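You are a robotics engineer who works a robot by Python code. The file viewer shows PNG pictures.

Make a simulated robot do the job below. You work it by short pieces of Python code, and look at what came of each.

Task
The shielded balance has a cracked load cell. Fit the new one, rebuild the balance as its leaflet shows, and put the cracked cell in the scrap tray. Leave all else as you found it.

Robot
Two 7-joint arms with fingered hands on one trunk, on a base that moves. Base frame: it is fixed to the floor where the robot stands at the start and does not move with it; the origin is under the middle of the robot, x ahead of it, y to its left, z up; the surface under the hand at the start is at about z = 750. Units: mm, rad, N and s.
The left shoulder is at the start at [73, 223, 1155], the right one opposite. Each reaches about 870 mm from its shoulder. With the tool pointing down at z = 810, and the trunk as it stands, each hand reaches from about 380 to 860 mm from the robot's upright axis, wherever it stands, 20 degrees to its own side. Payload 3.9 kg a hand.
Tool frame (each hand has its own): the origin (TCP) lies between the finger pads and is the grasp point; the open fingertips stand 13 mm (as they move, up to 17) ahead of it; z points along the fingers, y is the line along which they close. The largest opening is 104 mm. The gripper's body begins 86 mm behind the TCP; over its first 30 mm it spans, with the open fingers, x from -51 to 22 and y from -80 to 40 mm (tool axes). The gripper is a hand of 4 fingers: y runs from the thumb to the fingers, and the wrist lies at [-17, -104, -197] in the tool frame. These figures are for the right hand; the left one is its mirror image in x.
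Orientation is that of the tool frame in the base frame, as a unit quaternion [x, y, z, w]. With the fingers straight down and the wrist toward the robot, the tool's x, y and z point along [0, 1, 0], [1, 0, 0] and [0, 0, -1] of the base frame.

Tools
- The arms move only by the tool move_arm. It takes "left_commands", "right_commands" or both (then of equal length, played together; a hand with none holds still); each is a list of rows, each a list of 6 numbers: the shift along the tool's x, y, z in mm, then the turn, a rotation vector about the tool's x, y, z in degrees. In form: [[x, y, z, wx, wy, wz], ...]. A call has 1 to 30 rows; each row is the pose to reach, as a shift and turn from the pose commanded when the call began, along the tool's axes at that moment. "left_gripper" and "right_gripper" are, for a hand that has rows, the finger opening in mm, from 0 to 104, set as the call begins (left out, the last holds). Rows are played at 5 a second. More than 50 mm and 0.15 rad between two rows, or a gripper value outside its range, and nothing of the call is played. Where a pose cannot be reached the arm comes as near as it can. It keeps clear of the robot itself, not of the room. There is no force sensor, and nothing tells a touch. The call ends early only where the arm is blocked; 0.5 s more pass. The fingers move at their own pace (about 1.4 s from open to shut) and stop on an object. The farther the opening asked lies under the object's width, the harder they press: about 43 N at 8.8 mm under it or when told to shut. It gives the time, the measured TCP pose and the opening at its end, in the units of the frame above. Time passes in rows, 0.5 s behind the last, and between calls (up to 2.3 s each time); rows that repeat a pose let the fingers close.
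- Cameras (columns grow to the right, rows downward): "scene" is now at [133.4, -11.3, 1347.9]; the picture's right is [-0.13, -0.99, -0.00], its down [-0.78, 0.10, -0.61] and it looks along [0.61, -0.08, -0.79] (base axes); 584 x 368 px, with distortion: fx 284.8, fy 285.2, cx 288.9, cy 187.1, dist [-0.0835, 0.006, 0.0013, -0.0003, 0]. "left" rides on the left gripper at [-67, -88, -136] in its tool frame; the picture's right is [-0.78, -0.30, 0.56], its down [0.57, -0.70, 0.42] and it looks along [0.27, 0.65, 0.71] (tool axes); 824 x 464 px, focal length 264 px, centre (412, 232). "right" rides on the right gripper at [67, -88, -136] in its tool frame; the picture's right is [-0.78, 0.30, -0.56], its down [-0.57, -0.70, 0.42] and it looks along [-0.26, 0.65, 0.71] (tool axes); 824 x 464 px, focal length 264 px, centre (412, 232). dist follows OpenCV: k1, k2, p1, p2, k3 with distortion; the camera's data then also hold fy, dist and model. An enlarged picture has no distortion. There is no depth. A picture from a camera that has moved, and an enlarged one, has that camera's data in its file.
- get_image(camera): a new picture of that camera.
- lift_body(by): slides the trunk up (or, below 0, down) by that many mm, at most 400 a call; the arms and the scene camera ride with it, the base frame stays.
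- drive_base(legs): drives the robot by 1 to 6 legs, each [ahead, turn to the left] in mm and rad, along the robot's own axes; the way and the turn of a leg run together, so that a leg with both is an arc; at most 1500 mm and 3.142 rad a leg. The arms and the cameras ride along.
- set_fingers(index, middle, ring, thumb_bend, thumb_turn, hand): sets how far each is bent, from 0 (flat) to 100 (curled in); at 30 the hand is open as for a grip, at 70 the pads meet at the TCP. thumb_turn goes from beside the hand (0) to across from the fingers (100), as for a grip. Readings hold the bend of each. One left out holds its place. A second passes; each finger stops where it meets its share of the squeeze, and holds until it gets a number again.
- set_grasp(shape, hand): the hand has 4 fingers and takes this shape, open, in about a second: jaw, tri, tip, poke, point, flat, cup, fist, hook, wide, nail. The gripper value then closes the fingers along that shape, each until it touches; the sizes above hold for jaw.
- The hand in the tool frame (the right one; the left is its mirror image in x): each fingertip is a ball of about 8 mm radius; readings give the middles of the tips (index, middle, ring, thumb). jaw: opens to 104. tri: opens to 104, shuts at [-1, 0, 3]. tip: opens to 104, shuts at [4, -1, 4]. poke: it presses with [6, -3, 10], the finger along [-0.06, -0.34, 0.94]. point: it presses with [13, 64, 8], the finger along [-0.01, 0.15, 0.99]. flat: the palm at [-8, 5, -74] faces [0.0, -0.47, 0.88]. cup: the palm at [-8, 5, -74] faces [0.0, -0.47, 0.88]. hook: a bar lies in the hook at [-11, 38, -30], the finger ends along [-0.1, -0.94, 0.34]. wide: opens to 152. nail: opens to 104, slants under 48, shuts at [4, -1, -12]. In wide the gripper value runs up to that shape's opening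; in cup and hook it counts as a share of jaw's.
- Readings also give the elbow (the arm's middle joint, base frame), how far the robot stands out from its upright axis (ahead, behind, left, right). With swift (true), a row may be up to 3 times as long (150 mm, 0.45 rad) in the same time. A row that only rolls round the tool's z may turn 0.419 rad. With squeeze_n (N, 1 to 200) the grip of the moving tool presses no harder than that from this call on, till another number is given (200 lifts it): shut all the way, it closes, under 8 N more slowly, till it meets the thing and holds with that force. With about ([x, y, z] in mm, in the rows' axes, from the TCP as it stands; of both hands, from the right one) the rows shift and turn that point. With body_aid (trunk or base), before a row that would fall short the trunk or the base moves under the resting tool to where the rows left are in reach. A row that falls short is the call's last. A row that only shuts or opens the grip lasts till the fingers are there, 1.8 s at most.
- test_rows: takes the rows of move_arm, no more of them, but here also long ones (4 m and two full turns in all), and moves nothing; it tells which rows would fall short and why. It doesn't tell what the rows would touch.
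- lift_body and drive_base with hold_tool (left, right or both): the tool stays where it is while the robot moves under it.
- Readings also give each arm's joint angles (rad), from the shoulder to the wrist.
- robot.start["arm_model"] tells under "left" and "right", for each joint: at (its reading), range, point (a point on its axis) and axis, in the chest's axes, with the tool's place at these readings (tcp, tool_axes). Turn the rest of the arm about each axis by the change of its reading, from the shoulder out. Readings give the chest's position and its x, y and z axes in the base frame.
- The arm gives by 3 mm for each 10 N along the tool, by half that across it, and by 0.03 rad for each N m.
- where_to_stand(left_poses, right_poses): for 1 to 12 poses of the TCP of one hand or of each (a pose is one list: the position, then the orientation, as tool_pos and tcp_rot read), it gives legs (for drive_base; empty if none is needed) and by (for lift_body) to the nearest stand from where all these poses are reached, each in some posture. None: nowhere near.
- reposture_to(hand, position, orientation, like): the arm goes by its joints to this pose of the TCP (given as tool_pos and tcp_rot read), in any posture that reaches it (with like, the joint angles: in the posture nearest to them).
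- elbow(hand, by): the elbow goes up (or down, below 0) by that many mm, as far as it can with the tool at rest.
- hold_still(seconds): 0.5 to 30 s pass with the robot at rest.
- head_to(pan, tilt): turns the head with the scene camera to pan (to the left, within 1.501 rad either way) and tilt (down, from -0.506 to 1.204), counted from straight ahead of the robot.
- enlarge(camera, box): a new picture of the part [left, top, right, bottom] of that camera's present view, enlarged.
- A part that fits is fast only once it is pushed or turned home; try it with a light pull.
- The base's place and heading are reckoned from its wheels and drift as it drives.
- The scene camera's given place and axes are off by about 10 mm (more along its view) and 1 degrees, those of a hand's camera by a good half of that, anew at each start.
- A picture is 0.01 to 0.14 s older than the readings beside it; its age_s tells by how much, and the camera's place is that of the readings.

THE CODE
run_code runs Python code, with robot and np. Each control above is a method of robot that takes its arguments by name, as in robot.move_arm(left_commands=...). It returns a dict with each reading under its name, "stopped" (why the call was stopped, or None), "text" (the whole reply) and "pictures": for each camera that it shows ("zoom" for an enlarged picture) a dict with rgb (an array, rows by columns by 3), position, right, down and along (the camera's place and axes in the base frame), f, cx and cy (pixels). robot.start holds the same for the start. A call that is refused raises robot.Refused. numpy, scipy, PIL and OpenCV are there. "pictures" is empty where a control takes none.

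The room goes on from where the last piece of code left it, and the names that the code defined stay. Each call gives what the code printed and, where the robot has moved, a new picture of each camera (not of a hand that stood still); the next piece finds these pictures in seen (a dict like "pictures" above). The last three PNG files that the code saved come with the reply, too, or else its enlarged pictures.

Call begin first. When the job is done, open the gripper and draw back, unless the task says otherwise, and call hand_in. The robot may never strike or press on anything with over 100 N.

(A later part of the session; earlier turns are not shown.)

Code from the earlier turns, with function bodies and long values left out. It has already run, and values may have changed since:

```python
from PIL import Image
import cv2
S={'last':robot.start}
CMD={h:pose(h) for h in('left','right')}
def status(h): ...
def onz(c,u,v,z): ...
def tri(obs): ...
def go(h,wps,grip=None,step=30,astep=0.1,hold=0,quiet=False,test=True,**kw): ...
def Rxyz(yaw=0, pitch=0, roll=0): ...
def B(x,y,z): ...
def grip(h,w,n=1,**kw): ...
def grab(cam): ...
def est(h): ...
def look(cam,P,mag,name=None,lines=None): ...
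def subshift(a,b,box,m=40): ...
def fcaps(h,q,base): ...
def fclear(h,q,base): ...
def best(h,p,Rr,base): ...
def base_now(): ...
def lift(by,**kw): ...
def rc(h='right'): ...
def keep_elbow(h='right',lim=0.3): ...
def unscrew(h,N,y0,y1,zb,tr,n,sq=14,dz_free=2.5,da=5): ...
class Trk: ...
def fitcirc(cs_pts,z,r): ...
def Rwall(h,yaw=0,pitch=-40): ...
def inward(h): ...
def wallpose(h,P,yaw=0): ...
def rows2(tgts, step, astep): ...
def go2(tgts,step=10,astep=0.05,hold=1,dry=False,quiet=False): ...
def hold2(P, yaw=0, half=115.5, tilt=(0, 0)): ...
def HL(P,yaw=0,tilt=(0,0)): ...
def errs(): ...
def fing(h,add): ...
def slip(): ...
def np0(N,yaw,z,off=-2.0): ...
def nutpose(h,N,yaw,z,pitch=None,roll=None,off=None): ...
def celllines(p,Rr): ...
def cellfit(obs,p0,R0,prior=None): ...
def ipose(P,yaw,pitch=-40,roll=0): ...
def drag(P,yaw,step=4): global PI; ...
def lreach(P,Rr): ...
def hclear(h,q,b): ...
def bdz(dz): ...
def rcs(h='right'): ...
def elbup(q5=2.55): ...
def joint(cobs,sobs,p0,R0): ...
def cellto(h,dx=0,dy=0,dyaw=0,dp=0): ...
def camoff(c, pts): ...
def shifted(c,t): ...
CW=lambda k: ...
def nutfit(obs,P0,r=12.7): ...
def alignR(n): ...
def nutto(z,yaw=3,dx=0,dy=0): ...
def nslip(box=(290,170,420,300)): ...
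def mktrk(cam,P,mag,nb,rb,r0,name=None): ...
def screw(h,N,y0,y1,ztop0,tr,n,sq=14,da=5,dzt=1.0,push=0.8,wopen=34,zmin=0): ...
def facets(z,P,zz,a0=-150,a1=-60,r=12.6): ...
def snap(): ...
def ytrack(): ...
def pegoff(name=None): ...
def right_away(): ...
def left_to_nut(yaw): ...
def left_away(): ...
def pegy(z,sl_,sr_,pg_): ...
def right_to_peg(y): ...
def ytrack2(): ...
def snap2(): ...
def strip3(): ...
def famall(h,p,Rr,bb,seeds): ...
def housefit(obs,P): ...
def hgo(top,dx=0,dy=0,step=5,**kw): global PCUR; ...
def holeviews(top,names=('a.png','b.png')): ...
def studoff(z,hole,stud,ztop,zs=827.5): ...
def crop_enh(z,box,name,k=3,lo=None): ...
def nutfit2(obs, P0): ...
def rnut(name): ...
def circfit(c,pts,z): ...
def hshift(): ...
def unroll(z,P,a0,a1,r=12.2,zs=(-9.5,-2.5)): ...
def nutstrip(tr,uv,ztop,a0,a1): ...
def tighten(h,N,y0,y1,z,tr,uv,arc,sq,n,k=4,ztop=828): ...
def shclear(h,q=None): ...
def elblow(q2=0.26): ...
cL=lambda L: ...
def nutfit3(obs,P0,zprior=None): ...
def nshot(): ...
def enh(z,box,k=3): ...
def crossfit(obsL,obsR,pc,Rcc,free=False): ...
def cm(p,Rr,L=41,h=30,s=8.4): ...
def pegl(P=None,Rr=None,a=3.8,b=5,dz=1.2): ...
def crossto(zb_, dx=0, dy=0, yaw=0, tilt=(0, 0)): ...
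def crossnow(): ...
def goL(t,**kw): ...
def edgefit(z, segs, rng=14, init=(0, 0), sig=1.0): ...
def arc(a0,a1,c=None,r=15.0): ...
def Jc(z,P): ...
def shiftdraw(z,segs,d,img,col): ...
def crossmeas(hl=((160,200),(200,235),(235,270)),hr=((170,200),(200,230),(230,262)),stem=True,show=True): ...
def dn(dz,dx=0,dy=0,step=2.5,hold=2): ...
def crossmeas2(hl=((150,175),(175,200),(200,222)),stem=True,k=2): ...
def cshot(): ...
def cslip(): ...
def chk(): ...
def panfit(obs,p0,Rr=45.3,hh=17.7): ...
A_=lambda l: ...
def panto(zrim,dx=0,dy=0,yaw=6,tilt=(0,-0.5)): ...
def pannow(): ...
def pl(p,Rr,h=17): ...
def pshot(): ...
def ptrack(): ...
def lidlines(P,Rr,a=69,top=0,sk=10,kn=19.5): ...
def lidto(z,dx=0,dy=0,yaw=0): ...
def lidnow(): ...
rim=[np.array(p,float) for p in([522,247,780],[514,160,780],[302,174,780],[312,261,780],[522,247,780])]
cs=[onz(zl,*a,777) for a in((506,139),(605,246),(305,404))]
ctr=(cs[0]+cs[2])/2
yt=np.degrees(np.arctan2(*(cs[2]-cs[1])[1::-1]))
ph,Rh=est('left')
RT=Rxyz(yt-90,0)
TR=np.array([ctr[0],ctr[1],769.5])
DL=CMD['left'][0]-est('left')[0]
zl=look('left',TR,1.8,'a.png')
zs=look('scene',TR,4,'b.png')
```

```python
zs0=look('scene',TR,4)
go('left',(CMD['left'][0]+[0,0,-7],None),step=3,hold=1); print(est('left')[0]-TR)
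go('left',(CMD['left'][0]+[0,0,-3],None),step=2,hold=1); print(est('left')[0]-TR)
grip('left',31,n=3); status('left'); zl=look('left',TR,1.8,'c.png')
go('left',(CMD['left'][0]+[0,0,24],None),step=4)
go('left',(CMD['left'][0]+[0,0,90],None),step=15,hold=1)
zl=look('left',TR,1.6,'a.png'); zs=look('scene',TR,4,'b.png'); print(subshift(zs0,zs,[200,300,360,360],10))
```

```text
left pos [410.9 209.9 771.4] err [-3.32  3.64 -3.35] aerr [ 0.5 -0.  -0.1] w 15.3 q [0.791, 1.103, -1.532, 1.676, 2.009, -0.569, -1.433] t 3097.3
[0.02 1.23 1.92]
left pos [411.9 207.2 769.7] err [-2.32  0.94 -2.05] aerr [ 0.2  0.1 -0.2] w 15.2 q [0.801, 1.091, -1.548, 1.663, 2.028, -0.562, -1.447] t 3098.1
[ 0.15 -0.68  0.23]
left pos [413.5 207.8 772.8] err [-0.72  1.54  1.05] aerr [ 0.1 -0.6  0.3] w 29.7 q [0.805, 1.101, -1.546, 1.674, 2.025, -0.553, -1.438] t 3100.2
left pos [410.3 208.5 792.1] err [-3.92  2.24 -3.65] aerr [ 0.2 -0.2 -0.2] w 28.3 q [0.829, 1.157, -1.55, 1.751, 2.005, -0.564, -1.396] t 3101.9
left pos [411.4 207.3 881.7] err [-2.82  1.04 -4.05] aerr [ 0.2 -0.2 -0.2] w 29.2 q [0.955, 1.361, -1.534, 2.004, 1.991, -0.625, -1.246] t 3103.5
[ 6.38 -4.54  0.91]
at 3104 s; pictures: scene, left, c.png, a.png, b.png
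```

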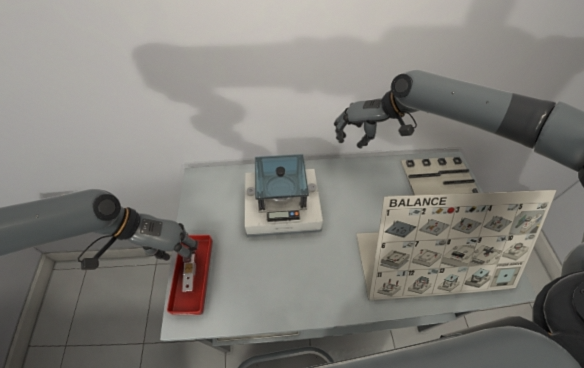

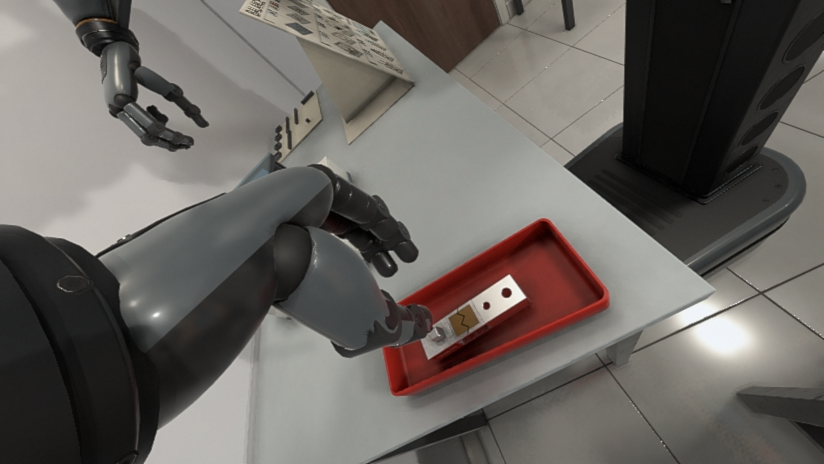

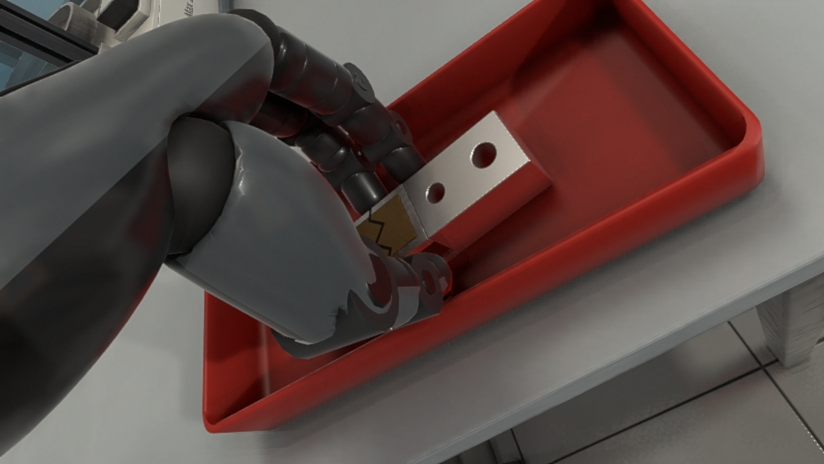

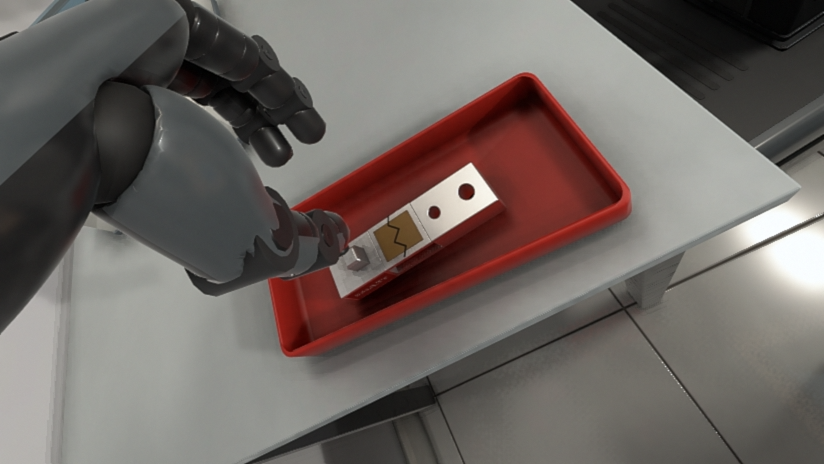

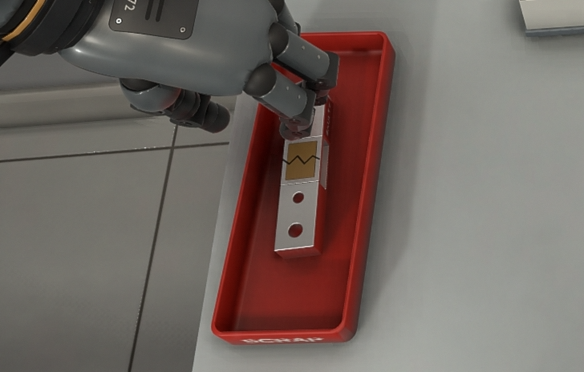

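```python
go('left',[([410,190,960],Rxyz(-80,0)),([440,110,985],Rxyz(-45,5))],grip=60,hold=1)
zl=look('left',B(-10,0,835),1.9,'a.png'); zr=look('right',B(-10,0,835),2.6,'b.png'); zs=look('scene',B(-10,0,830),4,'c.png')
```

```text
left pos [436.3 110.3 981.1] err [-3.7  0.3 -3.9] aerr [ 0.2 -0.3  0.1] w 60.5 q [0.674, 1.395, -1.339, 2.382, 0.38, -0.583, 0.869] t 3106.0
at 3106 s; pictures: scene, left, a.png, b.png, c.png
```

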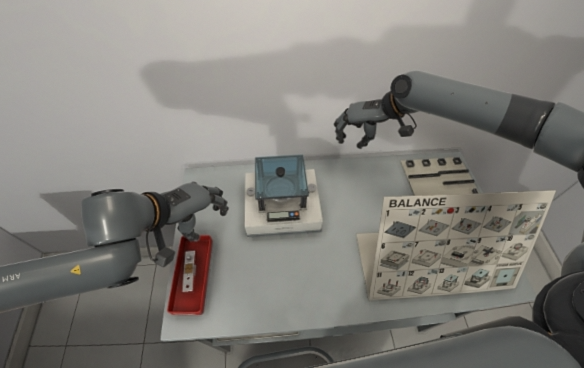

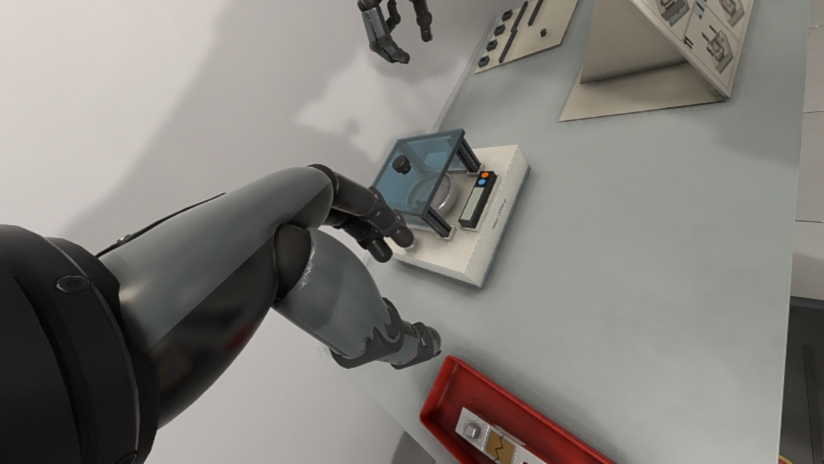

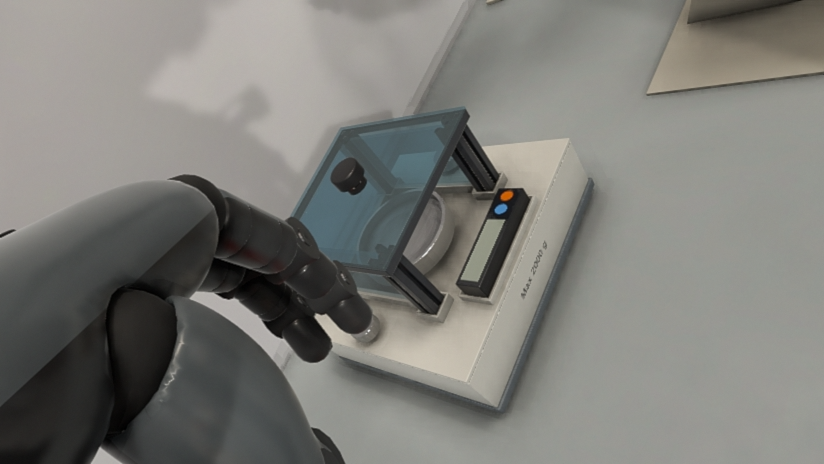

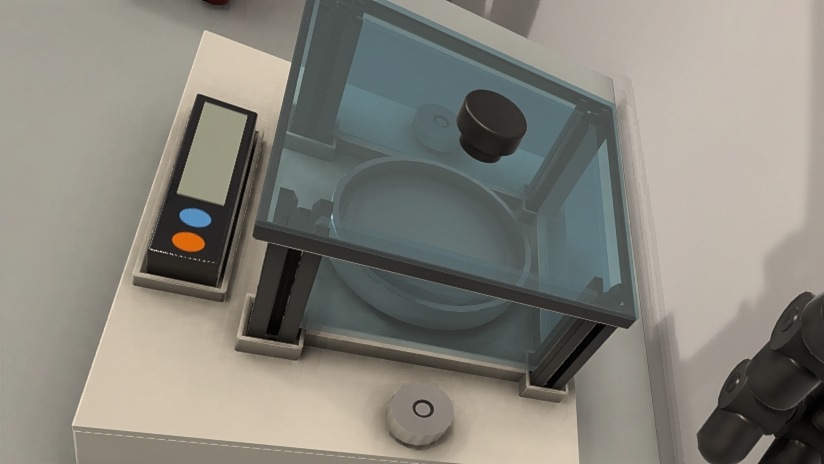

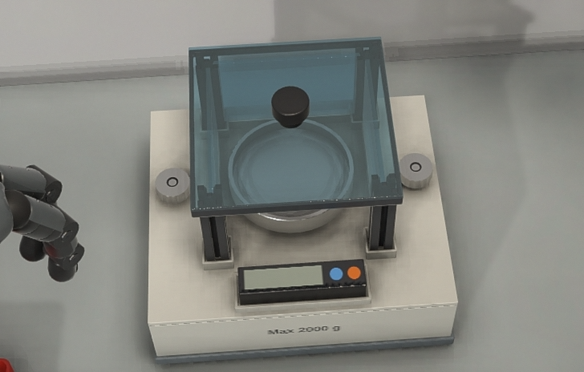

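```python
go('right',([610,-255,1070],Rxyz(55,5)),grip=60,hold=1); print(rc())
c0=robot.start['pictures']['scene']; c1=grab('scene')
def topdown(c,z=760):
    X,Y=np.meshgrid(np.arange(820,200,-1.),np.arange(330,-760,-1.),indexing='ij'); P=np.stack([X,Y,0*X+z],-1)
    d=P-np.array(c['position']); zz=d@np.array(c['along']); x=(d@np.array(c['right']))/zz; y=(d@np.array(c['down']))/zz
    k1,k2,p1,p2,k3=c.get('dist',[0]*5); r2=x*x+y*y; s=1+k1*r2+k2*r2*r2
    xd=x*s+2*p1*x*y+p2*(r2+2*x*x); yd=y*s+p1*(r2+2*y*y)+2*p2*x*y
    return cv2.remap(np.ascontiguousarray(c['rgb']),(c['cx']+c['f']*xd).astype(np.float32),(c['cy']+c.get('fy',c['f'])*yd).astype(np.float32),cv2.INTER_CUBIC)
Image.fromarray(np.vstack([topdown(c0),topdown(c1)])).save('a.png')
z=look('scene',[330,-470,860],3.2,'b.png')
z=look('scene',[680,-520,755],5,'c.png')
```

```text
right pos [ 612.9 -256.8 1069.3] err [ 2.9 -1.8 -0.7] aerr [-0.1  0.   0.4] w 60.9 q [1.052, 1.391, -1.14, 1.737, 1.967, -0.752, -0.585] t 3107.5
181
at 3107 s; pictures: scene, right, a.png, b.png, c.png
```

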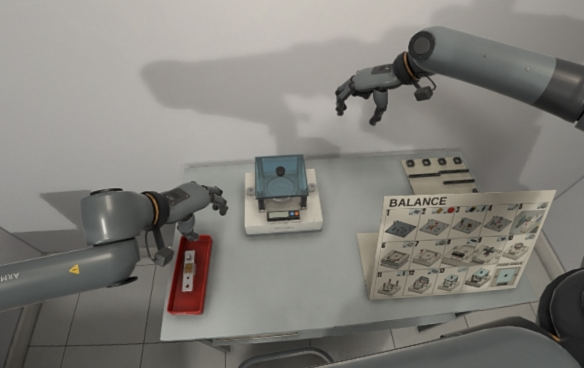

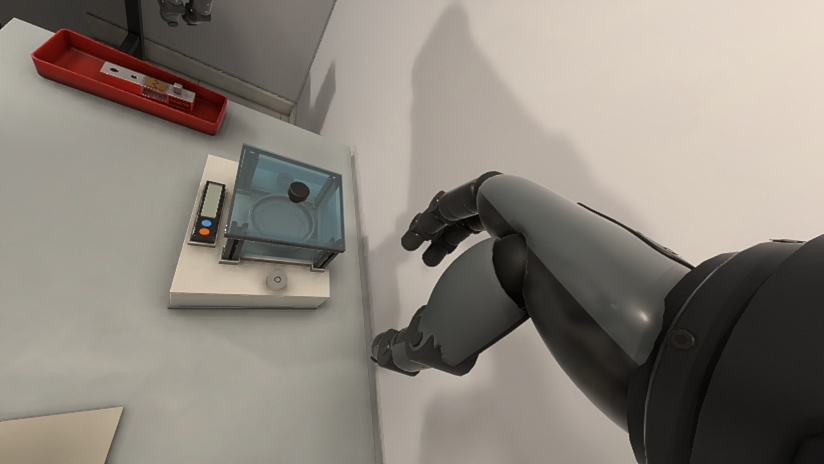

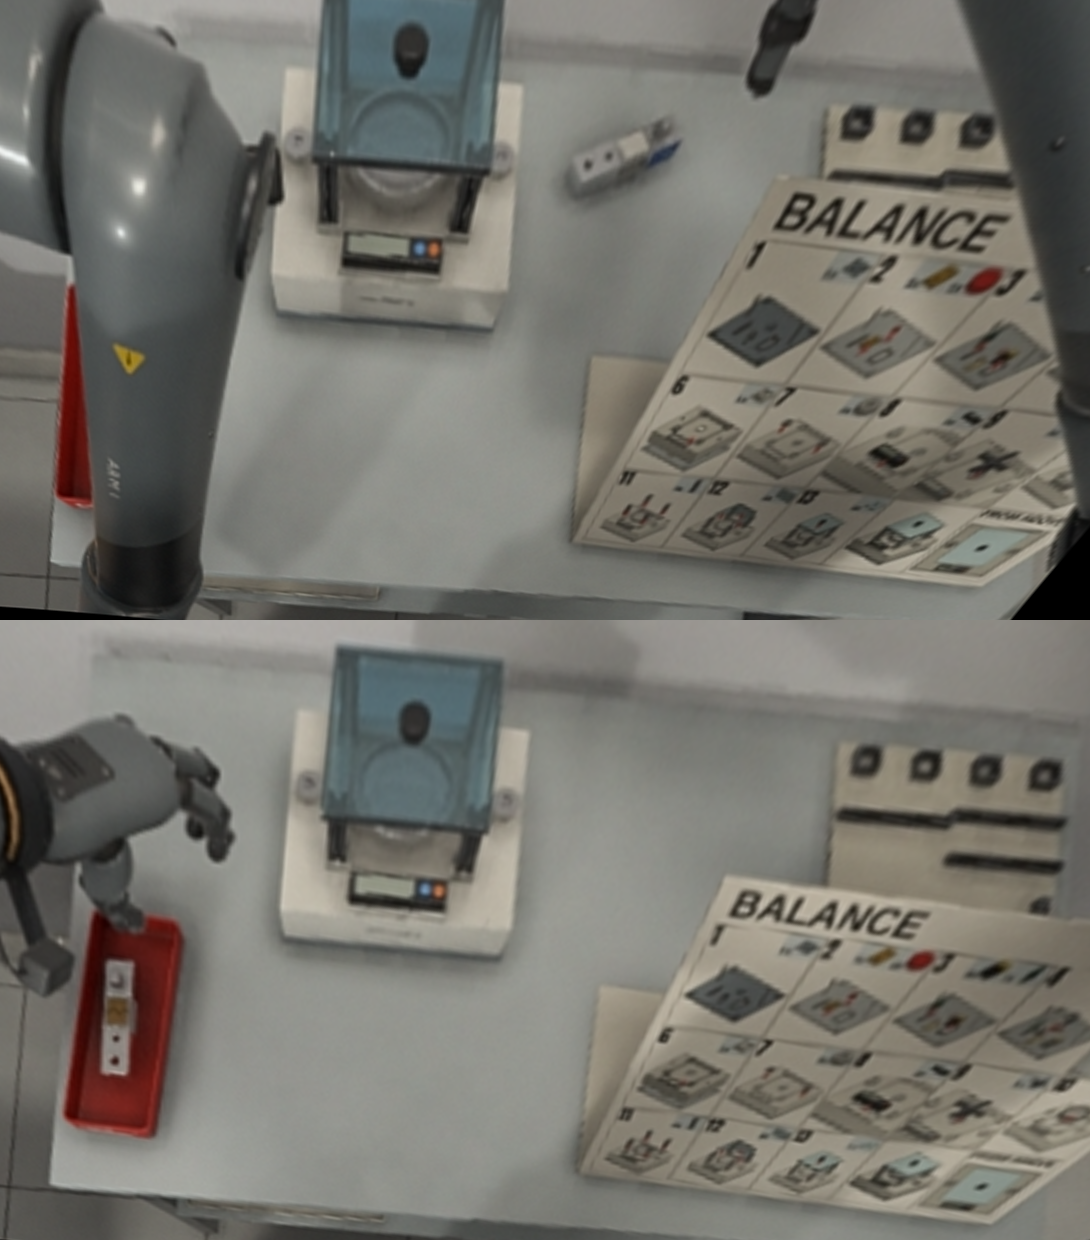

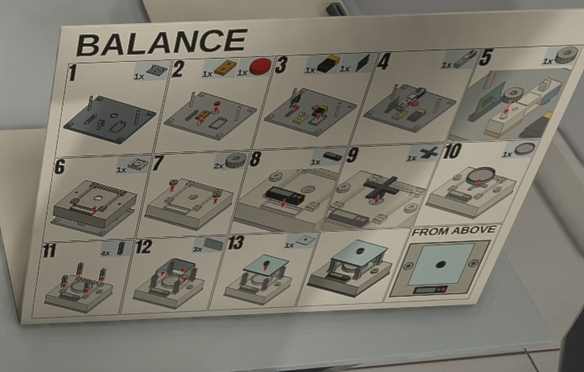

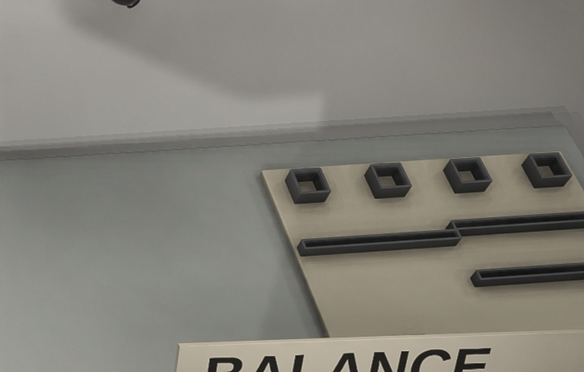

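Request:
hand_in()

```text
Handed in.
```

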